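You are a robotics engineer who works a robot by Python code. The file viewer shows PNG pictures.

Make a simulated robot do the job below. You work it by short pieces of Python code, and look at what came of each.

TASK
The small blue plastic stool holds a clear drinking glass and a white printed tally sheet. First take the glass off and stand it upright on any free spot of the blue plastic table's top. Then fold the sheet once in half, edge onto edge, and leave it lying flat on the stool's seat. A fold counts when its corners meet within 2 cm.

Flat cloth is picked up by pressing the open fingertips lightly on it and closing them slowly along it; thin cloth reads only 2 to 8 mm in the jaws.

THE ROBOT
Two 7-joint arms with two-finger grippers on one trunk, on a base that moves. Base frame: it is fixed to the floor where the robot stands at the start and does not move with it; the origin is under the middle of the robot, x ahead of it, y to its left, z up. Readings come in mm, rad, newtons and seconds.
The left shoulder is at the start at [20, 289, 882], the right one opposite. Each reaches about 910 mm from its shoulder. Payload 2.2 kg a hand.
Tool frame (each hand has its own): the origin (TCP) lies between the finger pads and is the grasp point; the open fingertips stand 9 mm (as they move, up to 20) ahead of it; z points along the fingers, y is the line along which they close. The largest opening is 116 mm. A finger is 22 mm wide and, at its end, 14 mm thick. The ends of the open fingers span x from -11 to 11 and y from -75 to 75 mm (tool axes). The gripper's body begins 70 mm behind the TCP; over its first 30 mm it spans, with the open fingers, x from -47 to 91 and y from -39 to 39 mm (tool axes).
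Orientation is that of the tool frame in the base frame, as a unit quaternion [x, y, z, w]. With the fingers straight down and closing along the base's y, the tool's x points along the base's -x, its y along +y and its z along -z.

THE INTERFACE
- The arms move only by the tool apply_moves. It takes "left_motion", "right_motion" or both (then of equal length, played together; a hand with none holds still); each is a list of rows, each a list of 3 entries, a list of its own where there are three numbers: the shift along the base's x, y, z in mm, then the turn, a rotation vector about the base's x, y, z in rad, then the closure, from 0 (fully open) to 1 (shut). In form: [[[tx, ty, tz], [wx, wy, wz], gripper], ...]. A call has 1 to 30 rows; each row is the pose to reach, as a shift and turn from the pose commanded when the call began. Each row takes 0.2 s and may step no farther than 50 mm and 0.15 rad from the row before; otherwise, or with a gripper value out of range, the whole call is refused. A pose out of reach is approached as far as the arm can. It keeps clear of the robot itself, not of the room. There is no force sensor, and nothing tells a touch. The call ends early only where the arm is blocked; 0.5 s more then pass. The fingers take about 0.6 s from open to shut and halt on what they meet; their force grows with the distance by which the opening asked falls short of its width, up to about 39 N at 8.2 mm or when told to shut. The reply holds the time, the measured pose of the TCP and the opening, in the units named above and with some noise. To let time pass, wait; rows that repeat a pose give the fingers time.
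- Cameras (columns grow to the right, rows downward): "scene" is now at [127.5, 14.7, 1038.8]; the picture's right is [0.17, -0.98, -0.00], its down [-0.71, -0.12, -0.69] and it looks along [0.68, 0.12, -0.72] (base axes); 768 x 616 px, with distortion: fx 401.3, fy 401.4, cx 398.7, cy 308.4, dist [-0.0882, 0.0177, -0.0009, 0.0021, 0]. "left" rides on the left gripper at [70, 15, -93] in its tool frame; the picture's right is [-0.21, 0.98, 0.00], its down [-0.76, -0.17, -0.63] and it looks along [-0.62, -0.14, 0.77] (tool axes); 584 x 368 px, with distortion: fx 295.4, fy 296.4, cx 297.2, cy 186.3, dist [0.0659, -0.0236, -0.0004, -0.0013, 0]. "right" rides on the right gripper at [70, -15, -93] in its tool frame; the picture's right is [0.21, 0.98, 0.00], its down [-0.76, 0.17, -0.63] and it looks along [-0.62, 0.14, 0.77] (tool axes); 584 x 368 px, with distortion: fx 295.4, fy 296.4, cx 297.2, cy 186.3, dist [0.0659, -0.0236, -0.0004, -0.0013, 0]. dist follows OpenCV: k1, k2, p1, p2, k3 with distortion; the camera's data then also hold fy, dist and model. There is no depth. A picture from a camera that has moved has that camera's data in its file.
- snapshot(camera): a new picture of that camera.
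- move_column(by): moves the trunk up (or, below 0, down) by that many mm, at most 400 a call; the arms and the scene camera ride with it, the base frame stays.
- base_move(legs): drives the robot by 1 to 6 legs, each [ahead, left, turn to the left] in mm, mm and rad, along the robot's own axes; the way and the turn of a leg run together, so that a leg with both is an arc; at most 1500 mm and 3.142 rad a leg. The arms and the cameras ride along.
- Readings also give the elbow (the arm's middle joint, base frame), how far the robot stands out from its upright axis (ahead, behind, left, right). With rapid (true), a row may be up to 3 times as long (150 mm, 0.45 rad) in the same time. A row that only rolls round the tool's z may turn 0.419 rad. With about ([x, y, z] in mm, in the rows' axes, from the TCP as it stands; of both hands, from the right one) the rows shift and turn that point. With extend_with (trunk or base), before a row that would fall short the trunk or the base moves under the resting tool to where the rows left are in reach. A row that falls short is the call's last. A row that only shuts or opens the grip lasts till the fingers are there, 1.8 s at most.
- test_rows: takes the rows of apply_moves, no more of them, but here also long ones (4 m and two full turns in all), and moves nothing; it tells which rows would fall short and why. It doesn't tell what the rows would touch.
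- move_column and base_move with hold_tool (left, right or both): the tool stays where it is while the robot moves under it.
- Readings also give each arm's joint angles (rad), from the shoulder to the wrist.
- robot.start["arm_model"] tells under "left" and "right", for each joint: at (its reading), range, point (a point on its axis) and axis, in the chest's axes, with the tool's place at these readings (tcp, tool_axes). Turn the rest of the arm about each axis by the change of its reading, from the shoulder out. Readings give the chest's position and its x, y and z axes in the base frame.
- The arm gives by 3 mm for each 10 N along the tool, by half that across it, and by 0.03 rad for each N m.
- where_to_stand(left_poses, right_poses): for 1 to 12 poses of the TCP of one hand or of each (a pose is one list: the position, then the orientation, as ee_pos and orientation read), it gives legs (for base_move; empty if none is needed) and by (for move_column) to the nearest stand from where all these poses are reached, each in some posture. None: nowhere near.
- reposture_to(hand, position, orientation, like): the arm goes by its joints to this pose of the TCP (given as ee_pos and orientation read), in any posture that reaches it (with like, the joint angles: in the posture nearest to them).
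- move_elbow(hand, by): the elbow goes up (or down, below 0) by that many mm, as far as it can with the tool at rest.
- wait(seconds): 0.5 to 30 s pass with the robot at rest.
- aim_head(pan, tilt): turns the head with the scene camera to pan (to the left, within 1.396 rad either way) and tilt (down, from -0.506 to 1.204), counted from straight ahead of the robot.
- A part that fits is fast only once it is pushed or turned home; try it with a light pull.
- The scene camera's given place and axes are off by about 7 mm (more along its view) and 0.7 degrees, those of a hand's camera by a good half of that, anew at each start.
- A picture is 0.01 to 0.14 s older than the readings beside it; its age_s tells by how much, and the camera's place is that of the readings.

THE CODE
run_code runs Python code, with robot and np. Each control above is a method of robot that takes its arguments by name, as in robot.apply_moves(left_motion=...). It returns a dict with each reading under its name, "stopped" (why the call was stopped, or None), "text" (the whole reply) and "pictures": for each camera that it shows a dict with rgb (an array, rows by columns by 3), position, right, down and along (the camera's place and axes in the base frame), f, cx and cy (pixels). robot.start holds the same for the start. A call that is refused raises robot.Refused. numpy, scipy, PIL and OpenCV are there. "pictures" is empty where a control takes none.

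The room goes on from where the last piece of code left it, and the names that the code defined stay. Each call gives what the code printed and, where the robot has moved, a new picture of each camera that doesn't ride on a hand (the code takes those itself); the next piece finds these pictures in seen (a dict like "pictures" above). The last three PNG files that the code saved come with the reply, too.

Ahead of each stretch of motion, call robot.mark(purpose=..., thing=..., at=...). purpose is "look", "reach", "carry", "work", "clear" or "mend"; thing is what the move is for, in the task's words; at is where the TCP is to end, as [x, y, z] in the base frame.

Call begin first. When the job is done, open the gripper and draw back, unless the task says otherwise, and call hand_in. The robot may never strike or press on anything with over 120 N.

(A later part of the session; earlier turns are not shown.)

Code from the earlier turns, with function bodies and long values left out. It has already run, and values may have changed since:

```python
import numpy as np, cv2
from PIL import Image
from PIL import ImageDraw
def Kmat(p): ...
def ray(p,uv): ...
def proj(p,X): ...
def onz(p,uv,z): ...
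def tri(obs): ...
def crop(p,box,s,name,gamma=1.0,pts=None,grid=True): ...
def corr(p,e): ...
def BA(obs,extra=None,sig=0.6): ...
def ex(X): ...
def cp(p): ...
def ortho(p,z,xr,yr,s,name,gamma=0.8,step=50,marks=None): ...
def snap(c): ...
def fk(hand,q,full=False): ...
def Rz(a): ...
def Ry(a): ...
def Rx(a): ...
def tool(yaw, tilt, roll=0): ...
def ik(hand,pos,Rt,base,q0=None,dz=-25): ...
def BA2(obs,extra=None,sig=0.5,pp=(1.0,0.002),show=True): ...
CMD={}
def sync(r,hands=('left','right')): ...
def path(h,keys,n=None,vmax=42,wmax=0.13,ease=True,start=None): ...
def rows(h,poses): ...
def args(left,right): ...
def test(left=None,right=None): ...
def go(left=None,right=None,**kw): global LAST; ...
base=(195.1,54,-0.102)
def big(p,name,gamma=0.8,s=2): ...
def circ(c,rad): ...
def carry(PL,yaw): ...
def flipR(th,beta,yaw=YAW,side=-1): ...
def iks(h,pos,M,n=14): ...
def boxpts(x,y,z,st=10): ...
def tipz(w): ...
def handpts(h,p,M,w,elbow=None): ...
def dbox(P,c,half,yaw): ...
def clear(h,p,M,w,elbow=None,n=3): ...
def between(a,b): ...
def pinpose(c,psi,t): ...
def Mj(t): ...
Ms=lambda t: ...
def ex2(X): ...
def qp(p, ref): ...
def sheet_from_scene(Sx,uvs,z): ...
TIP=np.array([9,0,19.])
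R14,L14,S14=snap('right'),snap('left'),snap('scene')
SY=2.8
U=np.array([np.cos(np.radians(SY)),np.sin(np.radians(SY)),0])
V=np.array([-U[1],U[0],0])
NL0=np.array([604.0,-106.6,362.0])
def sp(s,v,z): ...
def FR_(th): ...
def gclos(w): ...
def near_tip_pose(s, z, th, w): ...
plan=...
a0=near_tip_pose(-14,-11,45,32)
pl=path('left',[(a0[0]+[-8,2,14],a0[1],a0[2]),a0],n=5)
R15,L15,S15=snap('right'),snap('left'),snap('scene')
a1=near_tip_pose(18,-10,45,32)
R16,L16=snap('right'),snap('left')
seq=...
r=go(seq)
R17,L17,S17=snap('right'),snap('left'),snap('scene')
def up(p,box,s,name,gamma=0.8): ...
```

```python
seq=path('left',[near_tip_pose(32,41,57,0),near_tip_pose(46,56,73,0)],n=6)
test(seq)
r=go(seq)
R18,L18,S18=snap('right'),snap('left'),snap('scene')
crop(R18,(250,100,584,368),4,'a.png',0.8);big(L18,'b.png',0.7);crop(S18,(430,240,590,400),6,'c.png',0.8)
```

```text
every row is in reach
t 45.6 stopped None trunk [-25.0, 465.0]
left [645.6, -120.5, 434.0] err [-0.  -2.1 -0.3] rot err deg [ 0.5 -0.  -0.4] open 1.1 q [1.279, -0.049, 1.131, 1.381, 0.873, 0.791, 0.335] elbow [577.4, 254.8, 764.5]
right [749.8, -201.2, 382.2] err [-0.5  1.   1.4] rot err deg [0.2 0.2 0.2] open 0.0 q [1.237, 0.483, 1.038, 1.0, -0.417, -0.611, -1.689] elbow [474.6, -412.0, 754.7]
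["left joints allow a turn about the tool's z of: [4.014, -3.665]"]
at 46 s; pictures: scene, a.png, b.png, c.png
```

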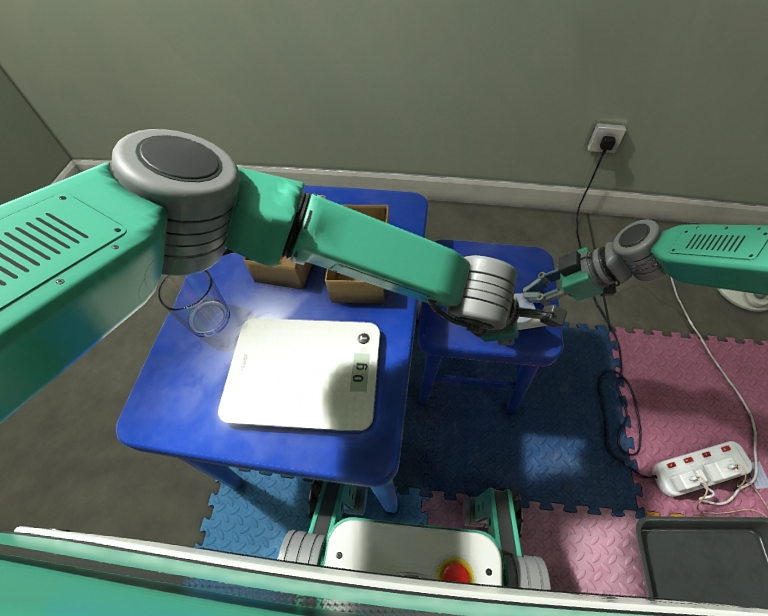

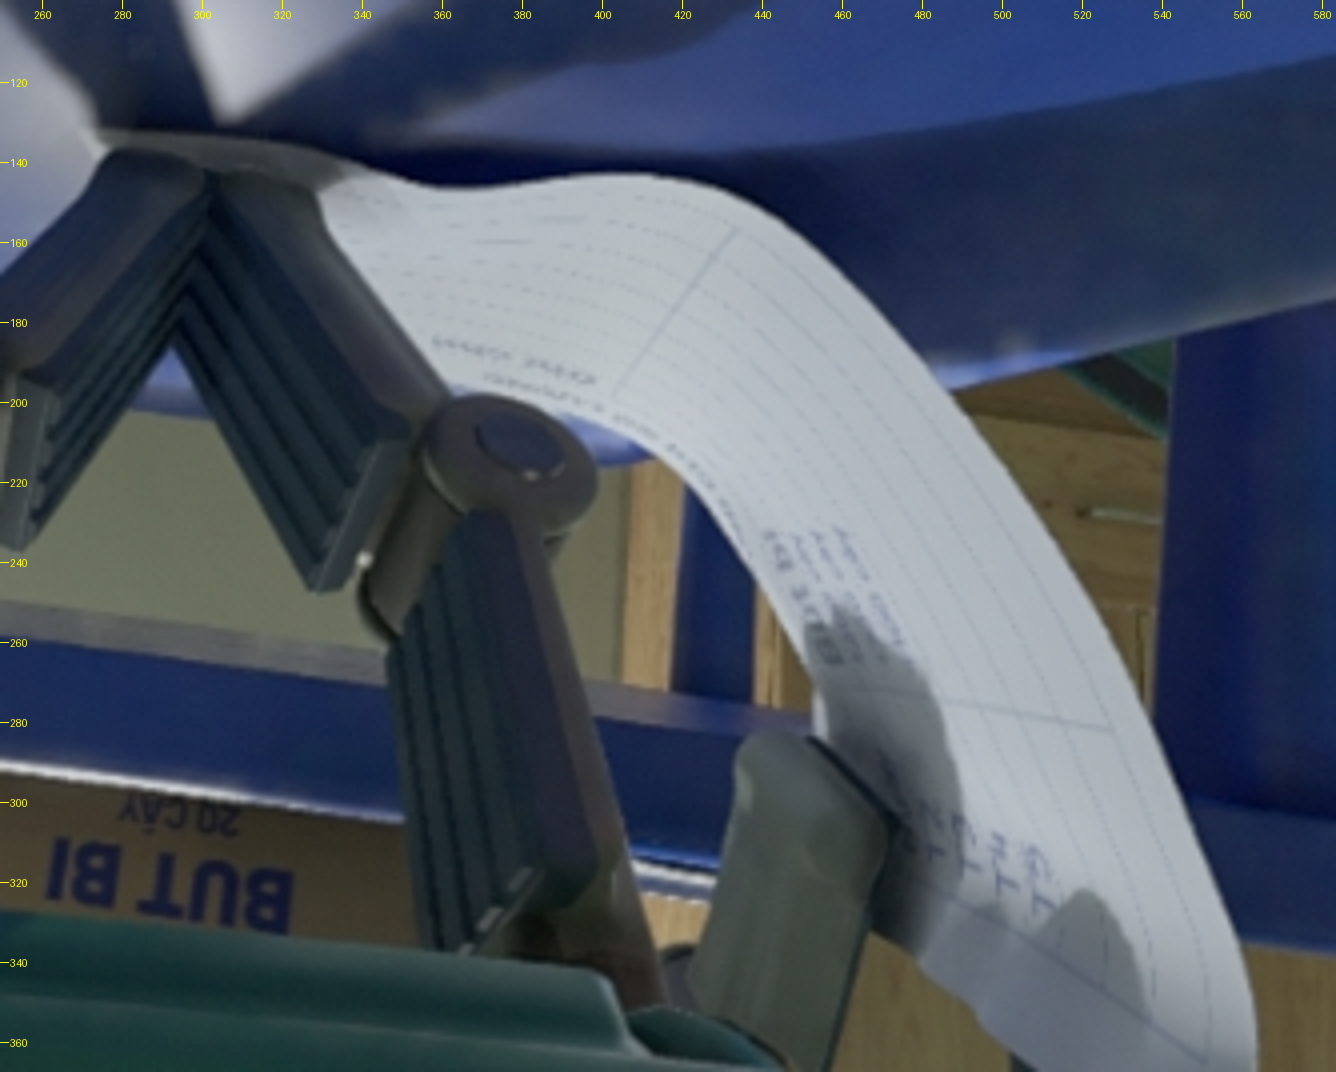

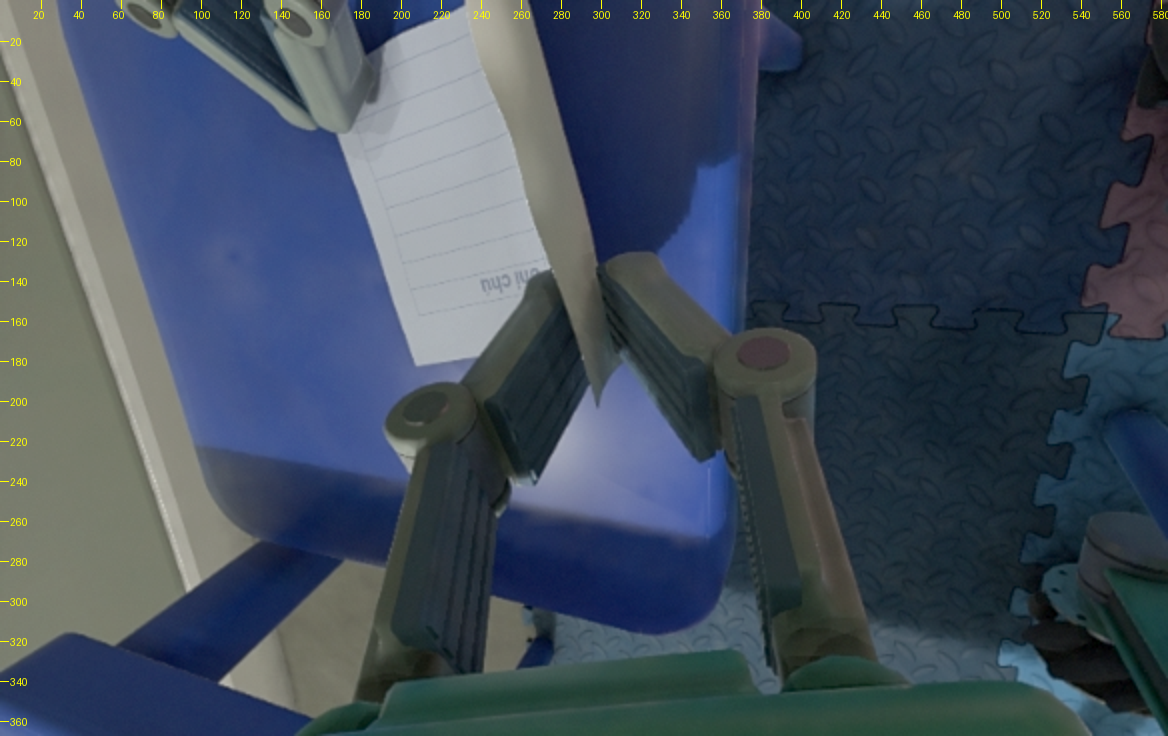

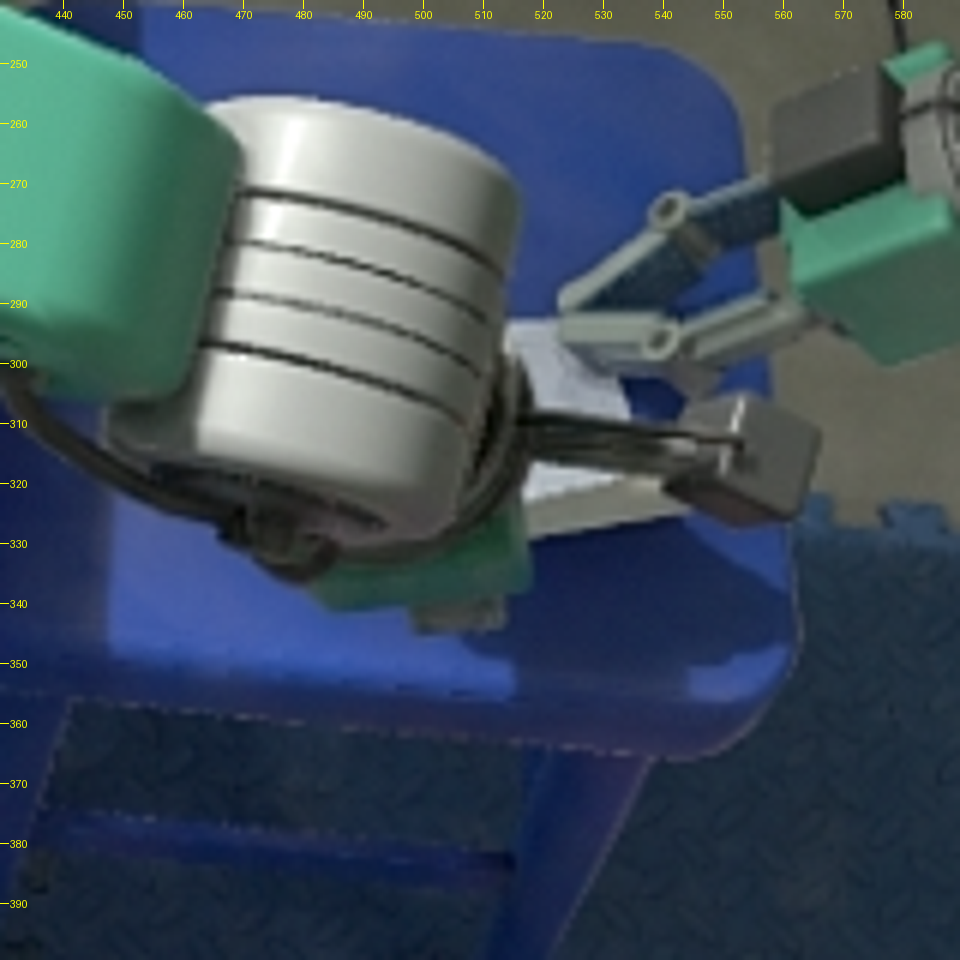

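```python
def onv(p,uv,v):
    o,d=ray(p,uv);P0_=sp(0,v,0);t=((P0_-o)@V)/(d@V);Xx=o+t*d;return np.array([(Xx-NL0)@U,Xx[2]-362])
def prof(p,uvs,v):
    P=np.array([onv(p,uv,v) for uv in uvs]);d=np.diff(P,axis=0);L_=np.r_[0,np.cumsum(np.linalg.norm(d,axis=1))]
    for i,pp in enumerate(P): print('  ',uvs[i],pp,'len %.0f'%L_[i],'' if i==0 else 'ang %.0f'%(np.degrees(np.arctan2(d[i-1][1],-d[i-1][0]))%360))
r18=cp(R18)
print('flat ref');prof(cp(R14),[(268.5,130.7),(340,135.5),(400,140),(500,147),(580,151.5)],104)
print('right');prof(r18,[(269.5,131),(300,132.5),(330,137.5),(350,144.5),(365,146.5),(385,144.7),(405,142.7),(425,145),(445,155),(470,179),(500,218),(530,267),(555,325),(563,360)],104)
print('left');prof(r18,[(365,196),(385,200),(405,206),(420,217),(435,237),(452,265)],0)
print('mid line',onv(r18,(434,156.5),98),onv(r18,(403,196),20),'ref',onv(cp(R14),(434,148.5),98),onv(cp(R14),(400,188),20))
big(R18,'a.png')
```

```text
flat ref
   (268.5, 130.7) [158.6   0.4] len 0 
   (340, 135.5) [128.5  -0.1] len 30 ang 359
   (400, 140) [105.   -0.2] len 54 ang 360
   (500, 147) [69.5 -0.3] len 89 ang 360
   (580, 151.5) [43.9 -0.8] len 115 ang 359
right
   (269.5, 131) [157.8   0.3] len 0 
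   (300, 132.5) [144.8  -0.1] len 13 ang 358
   (330, 137.5) [132.1   1. ] len 26 ang 5
   (350, 144.5) [123.7   3.3] len 34 ang 15
   (365, 146.5) [117.7   3.6] len 40 ang 3
   (385, 144.7) [110.1   2.2] len 48 ang 350
   (405, 142.7) [102.5   0.8] len 56 ang 349
   (425, 145) [95.1  1.1] len 63 ang 3
   (445, 155) [87.7  4.5] len 72 ang 25
   (470, 179) [78.8 13.1] len 84 ang 44
   (500, 218) [68.9 26.5] len 101 ang 53
   (530, 267) [60. 42.] len 118 ang 60
   (555, 325) [53.4 59.2] len 137 ang 69
   (563, 360) [51.6 69.1] len 147 ang 80
left
   (365, 196) [107.1   3. ] len 0 
   (385, 200) [92.8  4.3] len 14 ang 5
   (405, 206) [78.7  7.1] len 29 ang 11
   (420, 217) [68.3 13.8] len 41 ang 32
   (435, 237) [58.  26.4] len 57 ang 51
   (452, 265) [46.9 43.5] len 78 ang 57
mid line [89.8  3.3] [84.6  4.3] ref [90.5 -0.1] [87.4 -1. ]
at 46 s; pictures: a.png
```

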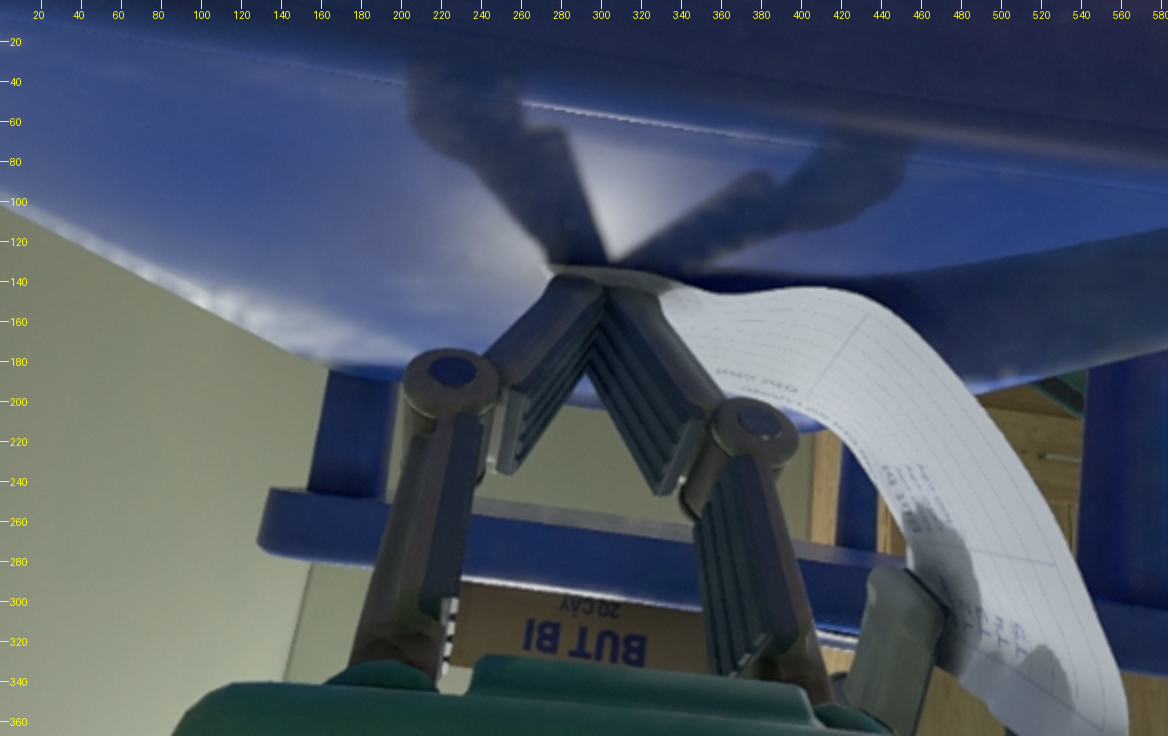

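```python
from scipy.optimize import minimize
def elast(s,z,th,Lg=55,ug=17,up=143,n=36,a0=None):
    ds=(up-ug)/n
    def xy(a): return up-np.r_[0,np.cumsum(np.cos(a))]*ds,np.r_[0,np.cumsum(np.sin(a))]*ds
    def en(a):
        b=np.r_[0,a] if th is None else np.r_[0,a,np.radians(th)]
        return (0.5*np.sum(np.diff(b)**2)/ds+np.sum(xy(a)[1])*ds/Lg**3)*100
    if a0 is None: a0=np.radians(th or 90)*np.linspace(0,1,n)**1.3
    res=minimize(en,a0,method='SLSQP',constraints=[{'type':'eq','fun':lambda a:np.array([xy(a)[0][-1]-s,xy(a)[1][-1]-z])/10},{'type':'ineq','fun':lambda a:xy(a)[1][1:]/10}],options={'maxiter':400})
    return res.x,xy(res.x),ds
im=Image.new('RGB',(1200,700),'white');d=ImageDraw.Draw(im)
def pl2(x,z,c,w=2): d.line([(50+a*6.5,650-b*6.5) for a,b in zip(x,z)],fill=c,width=w)
pl2([0,170],[0,0],'gray');pl2([79,79],[0,-5],'gray')
Pm=np.array([onv(r18,uv,104) for uv in[(269.5,131),(300,132.5),(330,137.5),(350,144.5),(365,146.5),(385,144.7),(405,142.7),(425,145),(445,155),(470,179),(500,218),(530,267),(555,325),(563,360)]]);pl2(*Pm.T,'black',3)
Pm=np.array([onv(r18,uv,0) for uv in[(365,196),(385,200),(405,206),(420,217),(435,237),(452,265)]]);pl2(*Pm.T,'brown',3)
a=None
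for (s,z,th),c in[((46,56,73),'red'),((53,59,73),'orange'),((60,73,92),'green'),((76,76,104),'blue'),((100,65,104),'purple'),((118,45,102),'magenta'),((128,27,100),'cyan'),((138,10,95),'red')]:
    a,(x,zz),ds=elast(s,z,th,a0=a);pl2(x,zz,c)
    k=np.diff(np.r_[0,a,np.radians(th)])/ds;print((s,z,th),'rmin',round(1/k.max(),1),'at u',round(143-k.argmax()*ds),'rev',round(1/k.min(),1))
im.save('a.png')
```

```text
(46, 56, 73) rmin 51.3 at u 70 rev -2.931274197493987e+16
(53, 59, 73) rmin 38.2 at u 73 rev -88.4
(60, 73, 92) rmin 63.0 at u 76 rev 559.7
(76, 76, 104) rmin 43.2 at u 80 rev -3.6179983342002605e+17
(100, 65, 104) rmin 20.5 at u 76 rev -30.0
(118, 45, 102) rmin 12.6 at u 73 rev -13.9
(128, 27, 100) rmin 9.9 at u 73 rev -10.3
(138, 10, 95) rmin 8.8 at u 76 rev -9.0
at 46 s; pictures: a.png
```

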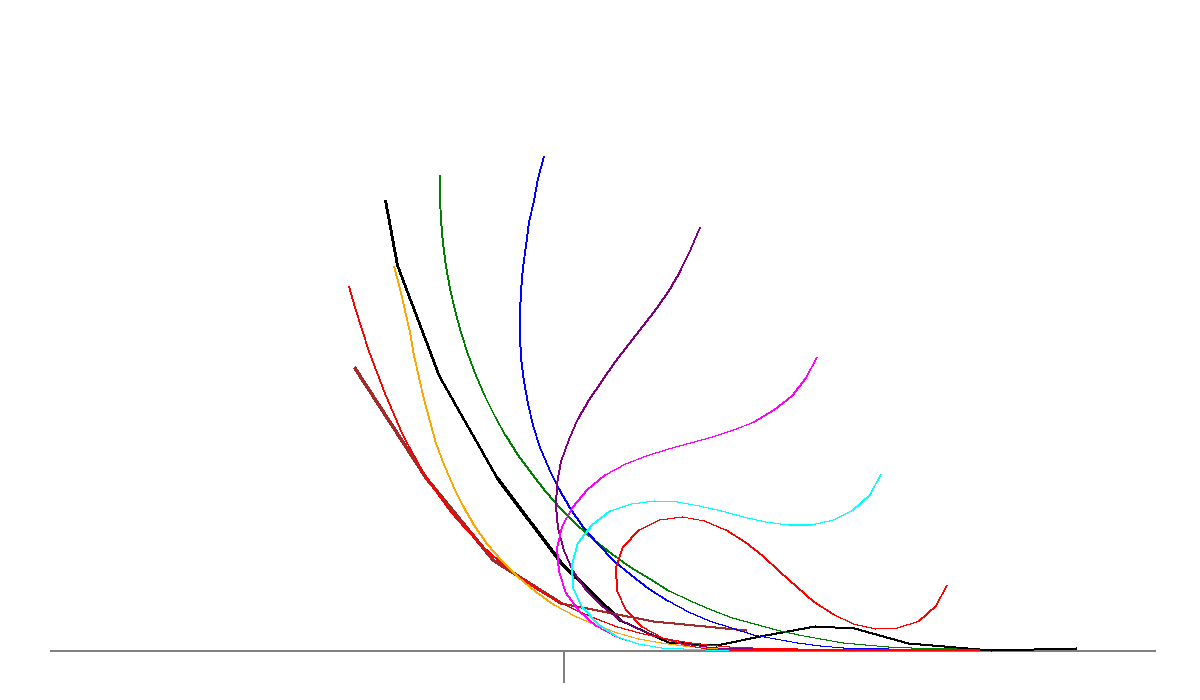

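```python
def ntp(s,v,z,th,w,beta=-23):
    M=flipR(th,beta,SY);return (sp(s,v,z)-M@np.array([0,w/2,18.5]),M,gclos(w) if w>0 else 1.)
cpin=CMD['right'][0]+CMD['right'][1]@TIP;print('pin',cpin,(cpin-NL0)@U,-(cpin-NL0)@V)
def rpose(c,psi,t): M=tool(psi,t,0);return (np.array(c,float)-M@TIP,M,1.)
for v,beta in((45,-23),(52,-23),(52,-28)):
    print('v',v,'beta',beta)
    q=np.array(r['left_joint angles']);pp=[]
    for s,z,th in((48,57,73),(78,65,85),(105,60,85),(122,42,82),(125,20,80),(125,5,80)):
        p,M,gg=ntp(s,v,z,th,48,beta);pp.append((p,M,gg));q,e,el=ik('left',p,M,base,q)
        print('  ',(s,z),round(e,1),round(q[3],2),round(q[1],2),clear('left',p,M,48,el,2),[between((p,M,48),rpose(cpin,76,t)[:2]+(0,))[0] for t in(40,50)])
    test(pp)
```

```text
pin [ 751.6 -197.   360.5] 143.0235477892818 97.53790782935297
v 45 beta -23
   (48, 57) 0.0 1.3 -0.09 [(46, 'fing', 'seat'), (93, 'body', 'table')] [(51, 'fing', 'body'), (65, 'fing', 'fing')]
   (78, 65) 0.0 1.05 -0.09 [(56, 'fing', 'seat'), (85, 'body', 'table')] [(54, 'cam', 'body'), (61, 'fing', 'fing')]
   (105, 60) 0.0 0.91 -0.13 [(51, 'fing', 'seat'), (80, 'body', 'table')] [(50, 'cam', 'body'), (56, 'fing', 'fing')]
   (122, 42) 0.0 0.82 -0.16 [(33, 'fing', 'seat'), (73, 'body', 'table')] [(37, 'cam', 'body'), (43, 'fing', 'fing')]
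   (125, 20) 0.0 0.76 -0.18 [(10, 'fing', 'seat'), (65, 'body', 'table')] [(23, 'cam', 'body'), (29, 'fing', 'fing')]
   (125, 5) 0.0 0.7 -0.21 [(-5, 'fing', 'seat'), (59, 'body', 'table')] [(15, 'cam', 'body'), (27, 'fing', 'fing')]
every row is in reach
v 52 beta -23
   (48, 57) 0.0 1.28 -0.11 [(46, 'fing', 'seat'), (99, 'body', 'table')] [(44, 'fing', 'body'), (59, 'fing', 'body')]
   (78, 65) 0.0 1.02 -0.11 [(56, 'fing', 'seat'), (92, 'body', 'table')] [(49, 'cam', 'body'), (56, 'fing', 'fing')]
   (105, 60) 0.0 0.87 -0.15 [(51, 'fing', 'seat'), (86, 'body', 'table')] [(44, 'cam', 'body'), (51, 'fing', 'fing')]
   (122, 42) 0.0 0.77 -0.19 [(33, 'fing', 'seat'), (79, 'body', 'table')] [(32, 'cam', 'body'), (38, 'fing', 'fing')]
   (125, 20) 0.0 0.72 -0.21 [(10, 'fing', 'seat'), (71, 'body', 'table')] [(18, 'cam', 'body'), (23, 'fing', 'fing')]
   (125, 5) 0.0 0.65 -0.24 [(-5, 'fing', 'seat'), (62, 'body', 'seat')] [(11, 'cam', 'body'), (21, 'fing', 'fing')]
every row is in reach
v 52 beta -28
   (48, 57) 0.0 1.32 -0.06 [(45, 'fing', 'seat'), (90, 'body', 'table')] [(45, 'fing', 'body'), (59, 'fing', 'body')]
   (78, 65) 0.0 1.08 -0.06 [(55, 'fing', 'seat'), (83, 'body', 'table')] [(50, 'fing', 'fing'), (56, 'fing', 'fing')]
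   (105, 60) 0.0 0.93 -0.1 [(50, 'fing', 'seat'), (78, 'body', 'table')] [(46, 'fing', 'fing'), (51, 'fing', 'fing')]
   (122, 42) 0.0 0.84 -0.13 [(32, 'fing', 'seat'), (69, 'body', 'table')] [(36, 'fing', 'fing'), (39, 'fing', 'fing')]
   (125, 20) 0.0 0.79 -0.15 [(9, 'fing', 'seat'), (60, 'body', 'table')] [(24, 'fing', 'fing'), (24, 'fing', 'fing')]
   (125, 5) 0.0 0.72 -0.18 [(-6, 'fing', 'seat'), (53, 'body', 'table')] [(19, 'fing', 'fing'), (21, 'fing', 'fing')]
every row is in reach
at 52 s; pictures: scene
```

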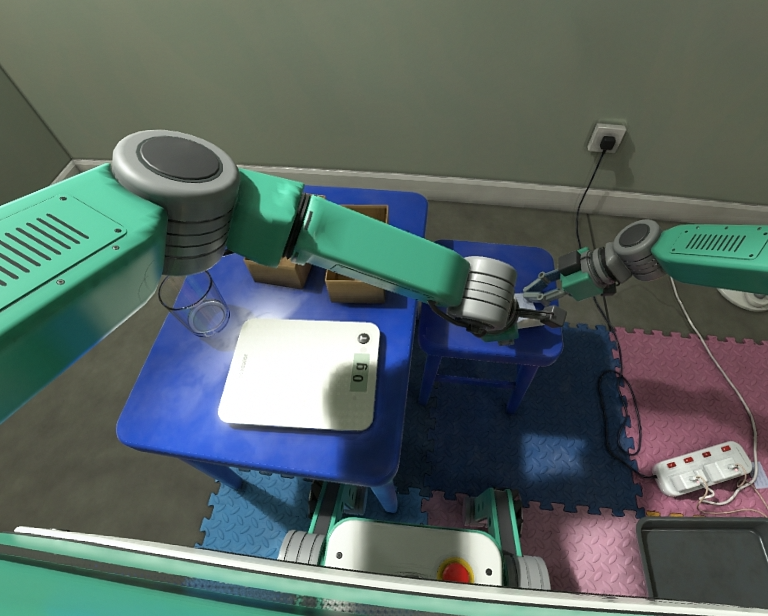

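```python
Rb4=snap('right')
print(np.abs(Rb4['rgb'].astype(float)-R18['rgb']).mean())
seq=[ntp(47,21,56,73,8),ntp(47,22,56,73,18),ntp(47,27,56,73,28),ntp(47.5,35,56,73,37),ntp(48,43,56.5,73,44),ntp(48,50,57,73,48)]
r=go(seq)
R19,L19=snap('right'),snap('left')
big(Rb4,'c.png');big(R19,'a.png');big(L19,'b.png',0.7)
```

```text
6.990228558665873
t 57.2 stopped None trunk [-25.0, 465.0]
left [673.6, -147.4, 442.7] err [ 1.6 -1.3  0.4] rot err deg [ 0.5  0.3 -0.4] open 47.6 q [1.288, -0.126, 1.147, 1.215, 1.016, 0.752, 0.194] elbow [571.1, 232.3, 768.1]
right [752.2, -201.6, 382.2] err [1.9 0.6 1.4] rot err deg [0.2 0.2 0.2] open 0.0 q [1.239, 0.483, 1.038, 1.002, -0.419, -0.609, -1.689] elbow [474.6, -412.0, 754.7]
["left joints allow a turn about the tool's z of: [2.967, -3.491]"]
at 58 s; pictures: scene, c.png, a.png, b.png
```

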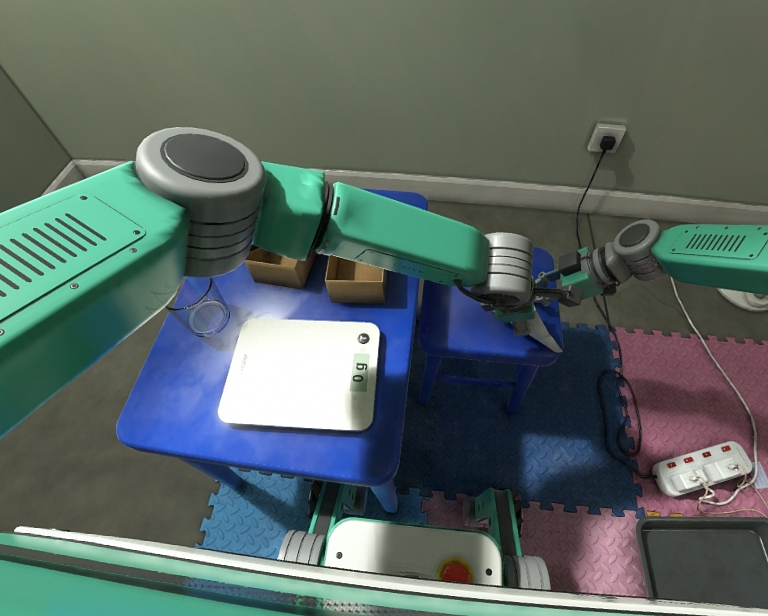

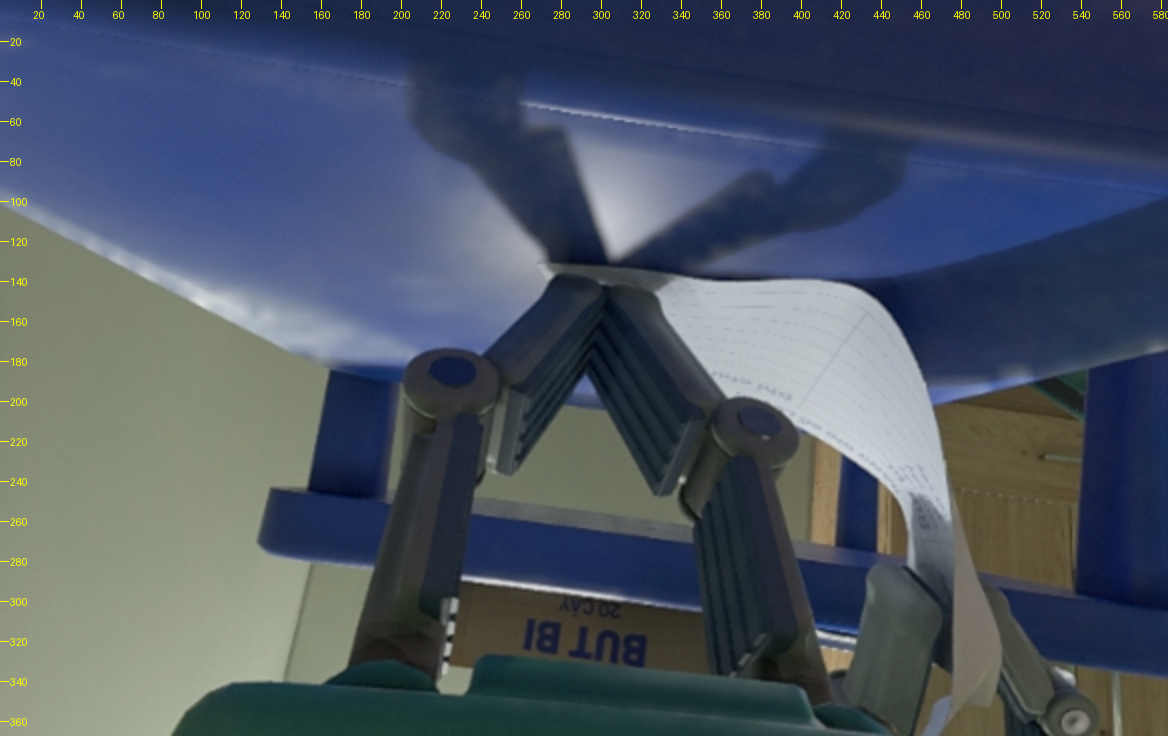

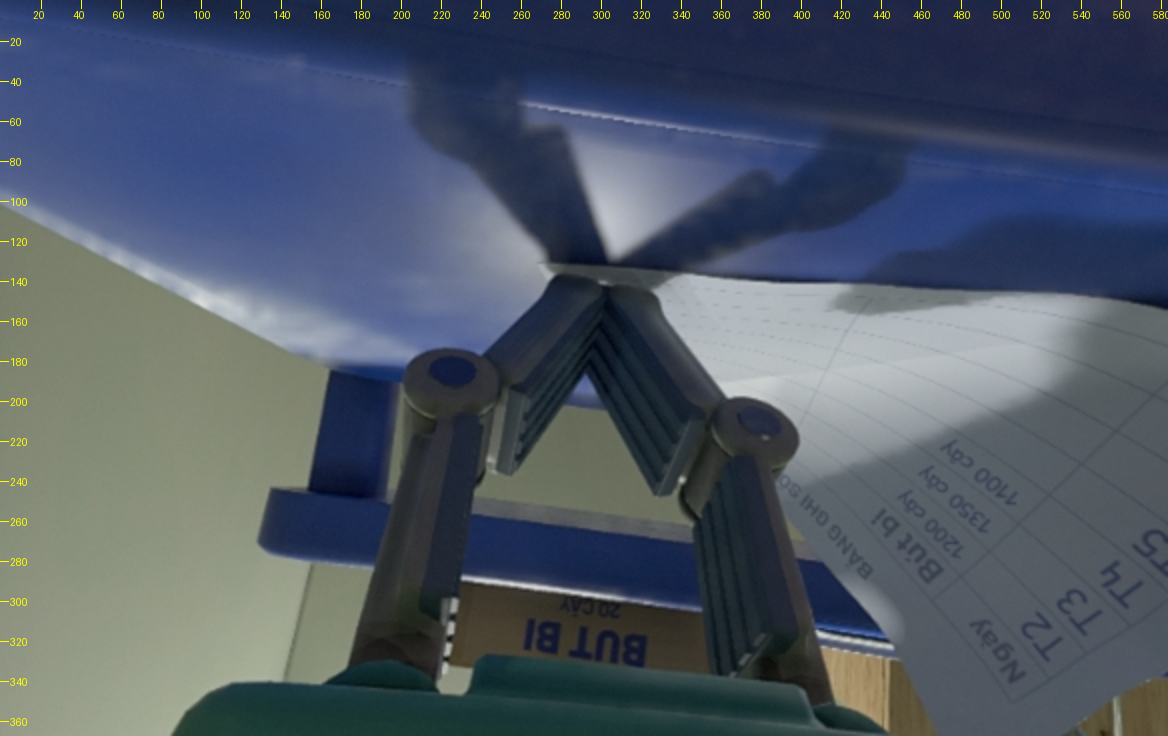

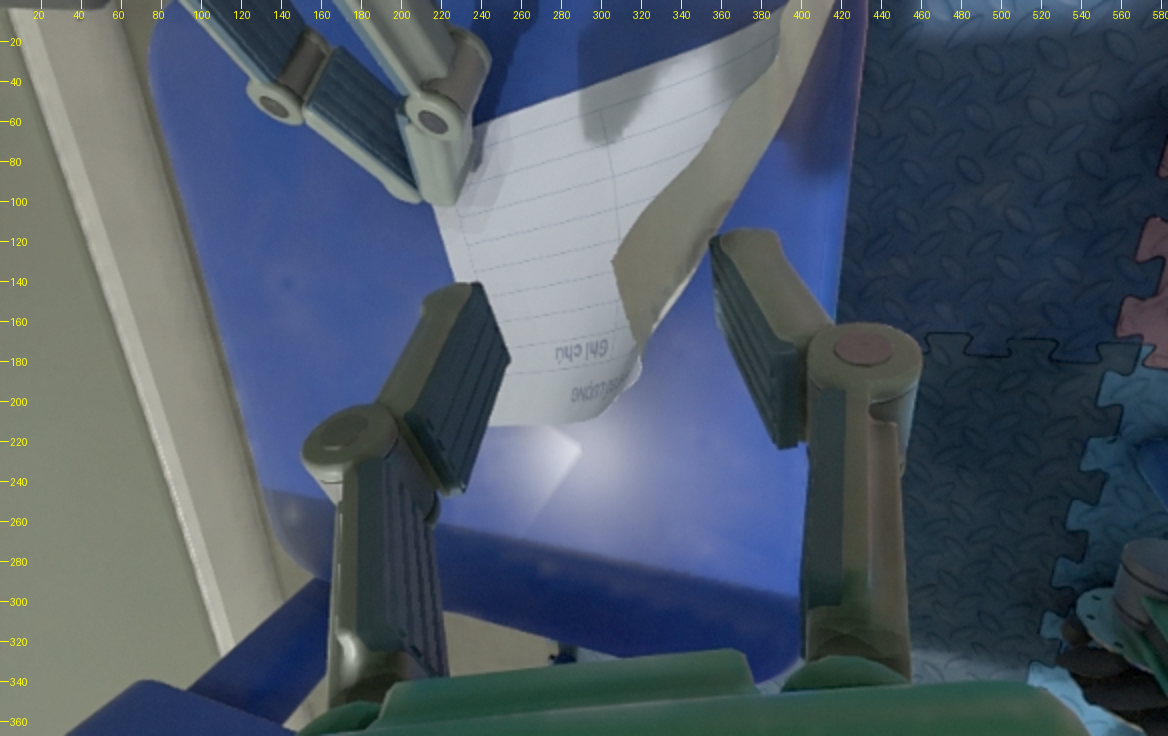

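```python
robot.mark(purpose='mend',thing='white printed tally sheet',at=[600,-118,378])
seq=path('left',[ntp(40,33,47,66,48,-21),ntp(28,23,25,56,46,-17),ntp(17,21,3,48,44,-14),ntp(-2,18,-15,45,44,-12)],n=9)
q=np.array(r['left_joint angles'])
for p,M,gg in seq:
    q,e,el=ik('left',p,M,base,q);print(p,round(e,1),el,clear('left',p,M,46,el,2))
r=go(seq)
R20,L20,S20=snap('right'),snap('left'),snap('scene')
big(R20,'a.png');big(L20,'b.png',0.7);crop(S20,(430,240,590,400),6,'c.png',0.8)
```

```text
[ 667.9 -139.4  440.1] 0.0 [580.1 241.  764.5] [(42, 'fing', 'seat'), (92, 'body', 'table')]
[ 662.6 -132.4  436.5] 0.0 [580.2 242.9 762.9] [(37, 'fing', 'seat'), (86, 'body', 'table')]
[ 656.4 -127.8  431.2] 0.0 [578.3 239.9 759.3] [(31, 'fing', 'seat'), (82, 'body', 'table')]
[ 649.6 -124.1  423.8] 0.0 [574.7 233.6 753.6] [(23, 'fing', 'seat'), (79, 'body', 'table')]
[ 642.4 -122.4  415.1] 0.0 [569.1 224.1 746.2] [(17, 'fing', 'seat'), (78, 'body', 'table')]
[ 635.8 -122.2  405.8] 0.0 [561.8 212.9 737.4] [(11, 'fing', 'seat'), (79, 'body', 'table')]
[ 628.5 -122.1  395.9] 0.0 [553.2 201.7 727.6] [(11, 'fing', 'seat'), (79, 'wrist', 'table')]
[ 617.8 -121.6  385.2] 0.0 [544.3 192.1 717.4] [(20, 'fing', 'seat'), (76, 'wrist', 'table')]
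[ 605.5 -120.7  375.4] 0.0 [535.8 184.4 707.9] [(12, 'fing', 'seat'), (73, 'fore', 'table')]
t 60.3 stopped None trunk [-25.0, 465.0]
left [607.6, -121.7, 375.9] err [ 2.1 -1.   0.5] rot err deg [ 0.3  0.3 -0.4] open 44.1 q [1.089, -0.278, 0.92, 1.262, 0.349, 1.237, 0.696] elbow [522.7, 185.4, 707.5]
right [752.2, -201.7, 382.2] err [1.9 0.5 1.4] rot err deg [0.2 0.2 0.2] open 0.0 q [1.237, 0.483, 1.038, 0.998, -0.417, -0.611, -1.689] elbow [474.6, -412.0, 754.7]
["left joints allow a turn about the tool's z of: [0.524, -3.142]"]
at 61 s; pictures: scene, a.png, b.png, c.png
```

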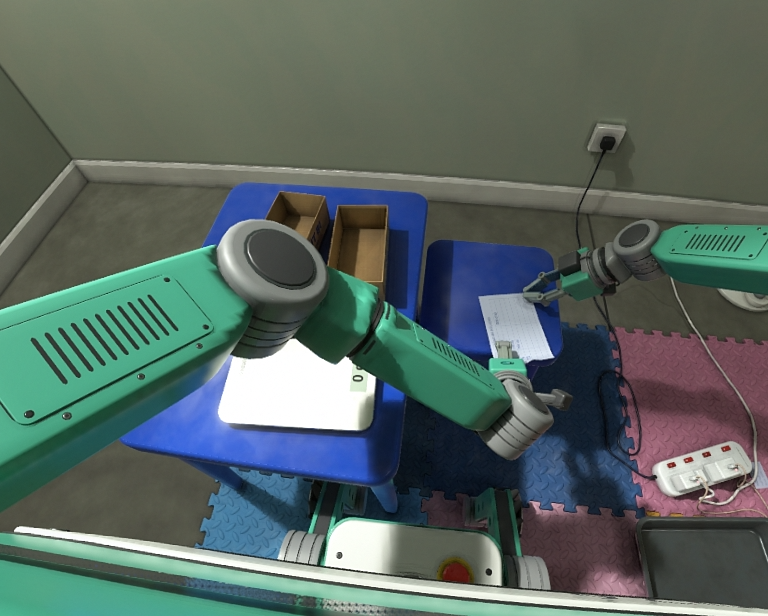

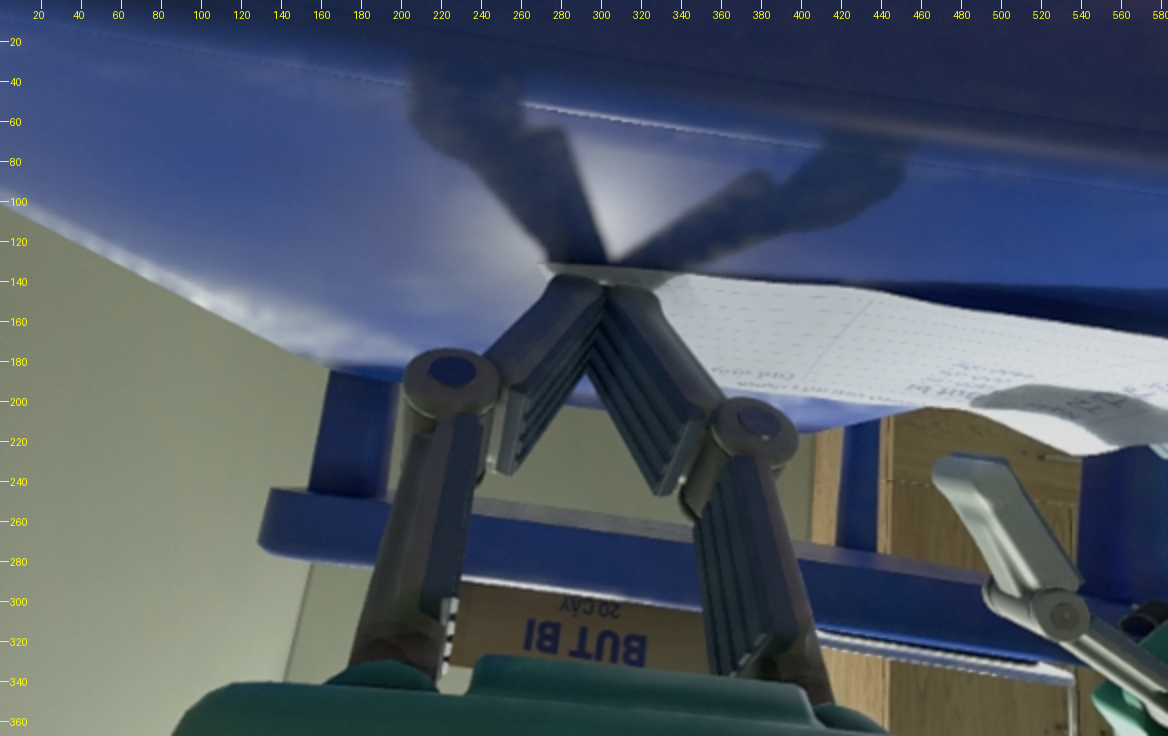

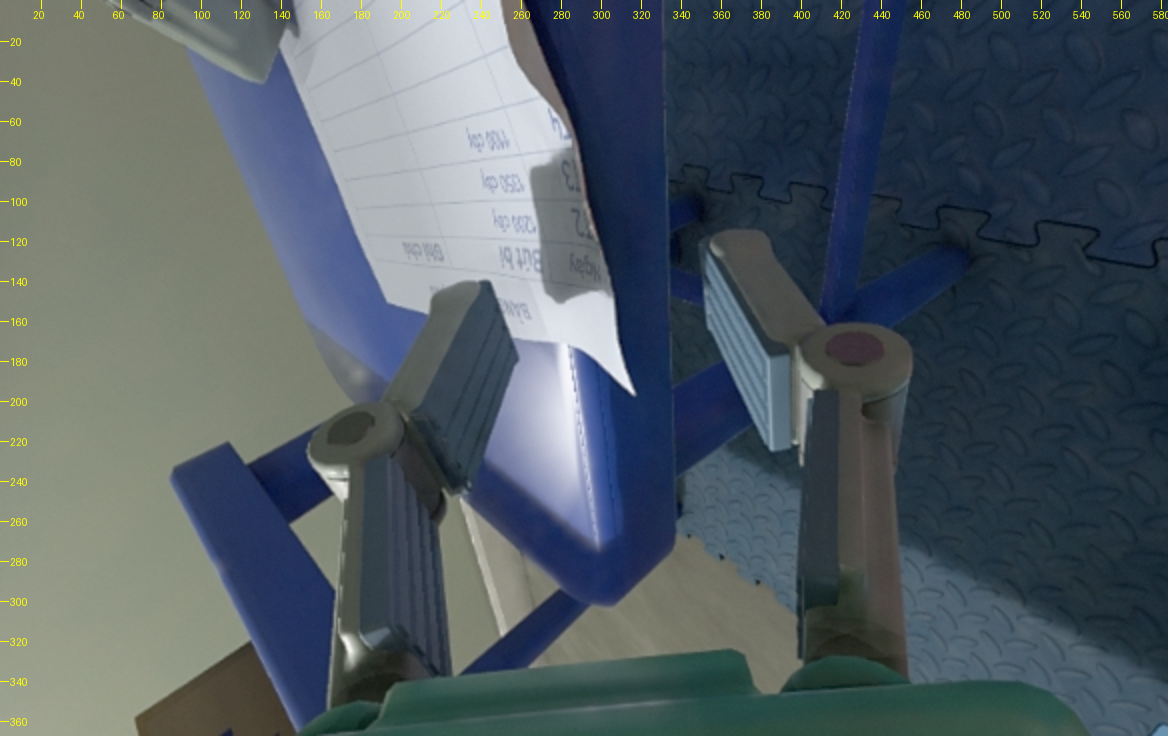

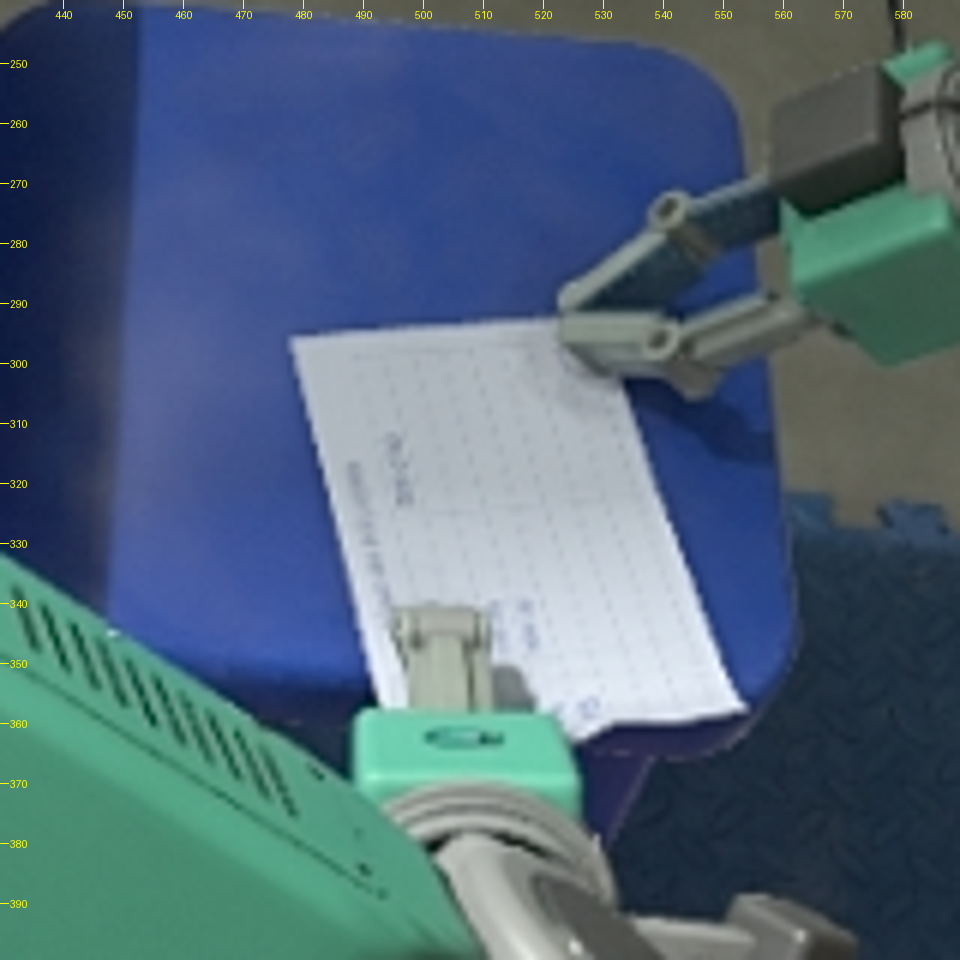

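```python
robot.mark(purpose='mend',thing='white printed tally sheet',at=[735,-178,381])
c0=CMD['right'][0]+CMD['right'][1]@TIP
seq=[]
for s in(0.07,0.25,0.5,0.75,0.93,1):
    seq.append(rpose(c0+np.array([-14,23,0])*s,76-13*s,40))
r=go(right=seq)
R21,L21,S21=snap('right'),snap('left'),snap('scene')
big(R21,'a.png');big(L21,'b.png',0.7);crop(S21,(430,240,590,400),6,'c.png',0.8)
```

```text
t 62.4 stopped None trunk [-25.0, 465.0]
left [604.8, -121.7, 375.0] err [-0.7 -1.  -0.4] rot err deg [ 0.2  0.3 -0.4] open 43.5 q [1.089, -0.279, 0.92, 1.262, 0.351, 1.236, 0.696] elbow [522.7, 185.4, 707.5]
right [736.0, -178.0, 382.3] err [0.8 0.8 1.5] rot err deg [ 0.2 -0.  -0.1] open 0.0 q [1.3, 0.517, 0.932, 1.246, -0.394, -0.267, -1.471] elbow [476.1, -424.9, 776.2]
["right joints allow a turn about the tool's z of: [5.585, -2.094]"]
at 62 s; pictures: scene, a.png, b.png, c.png
```

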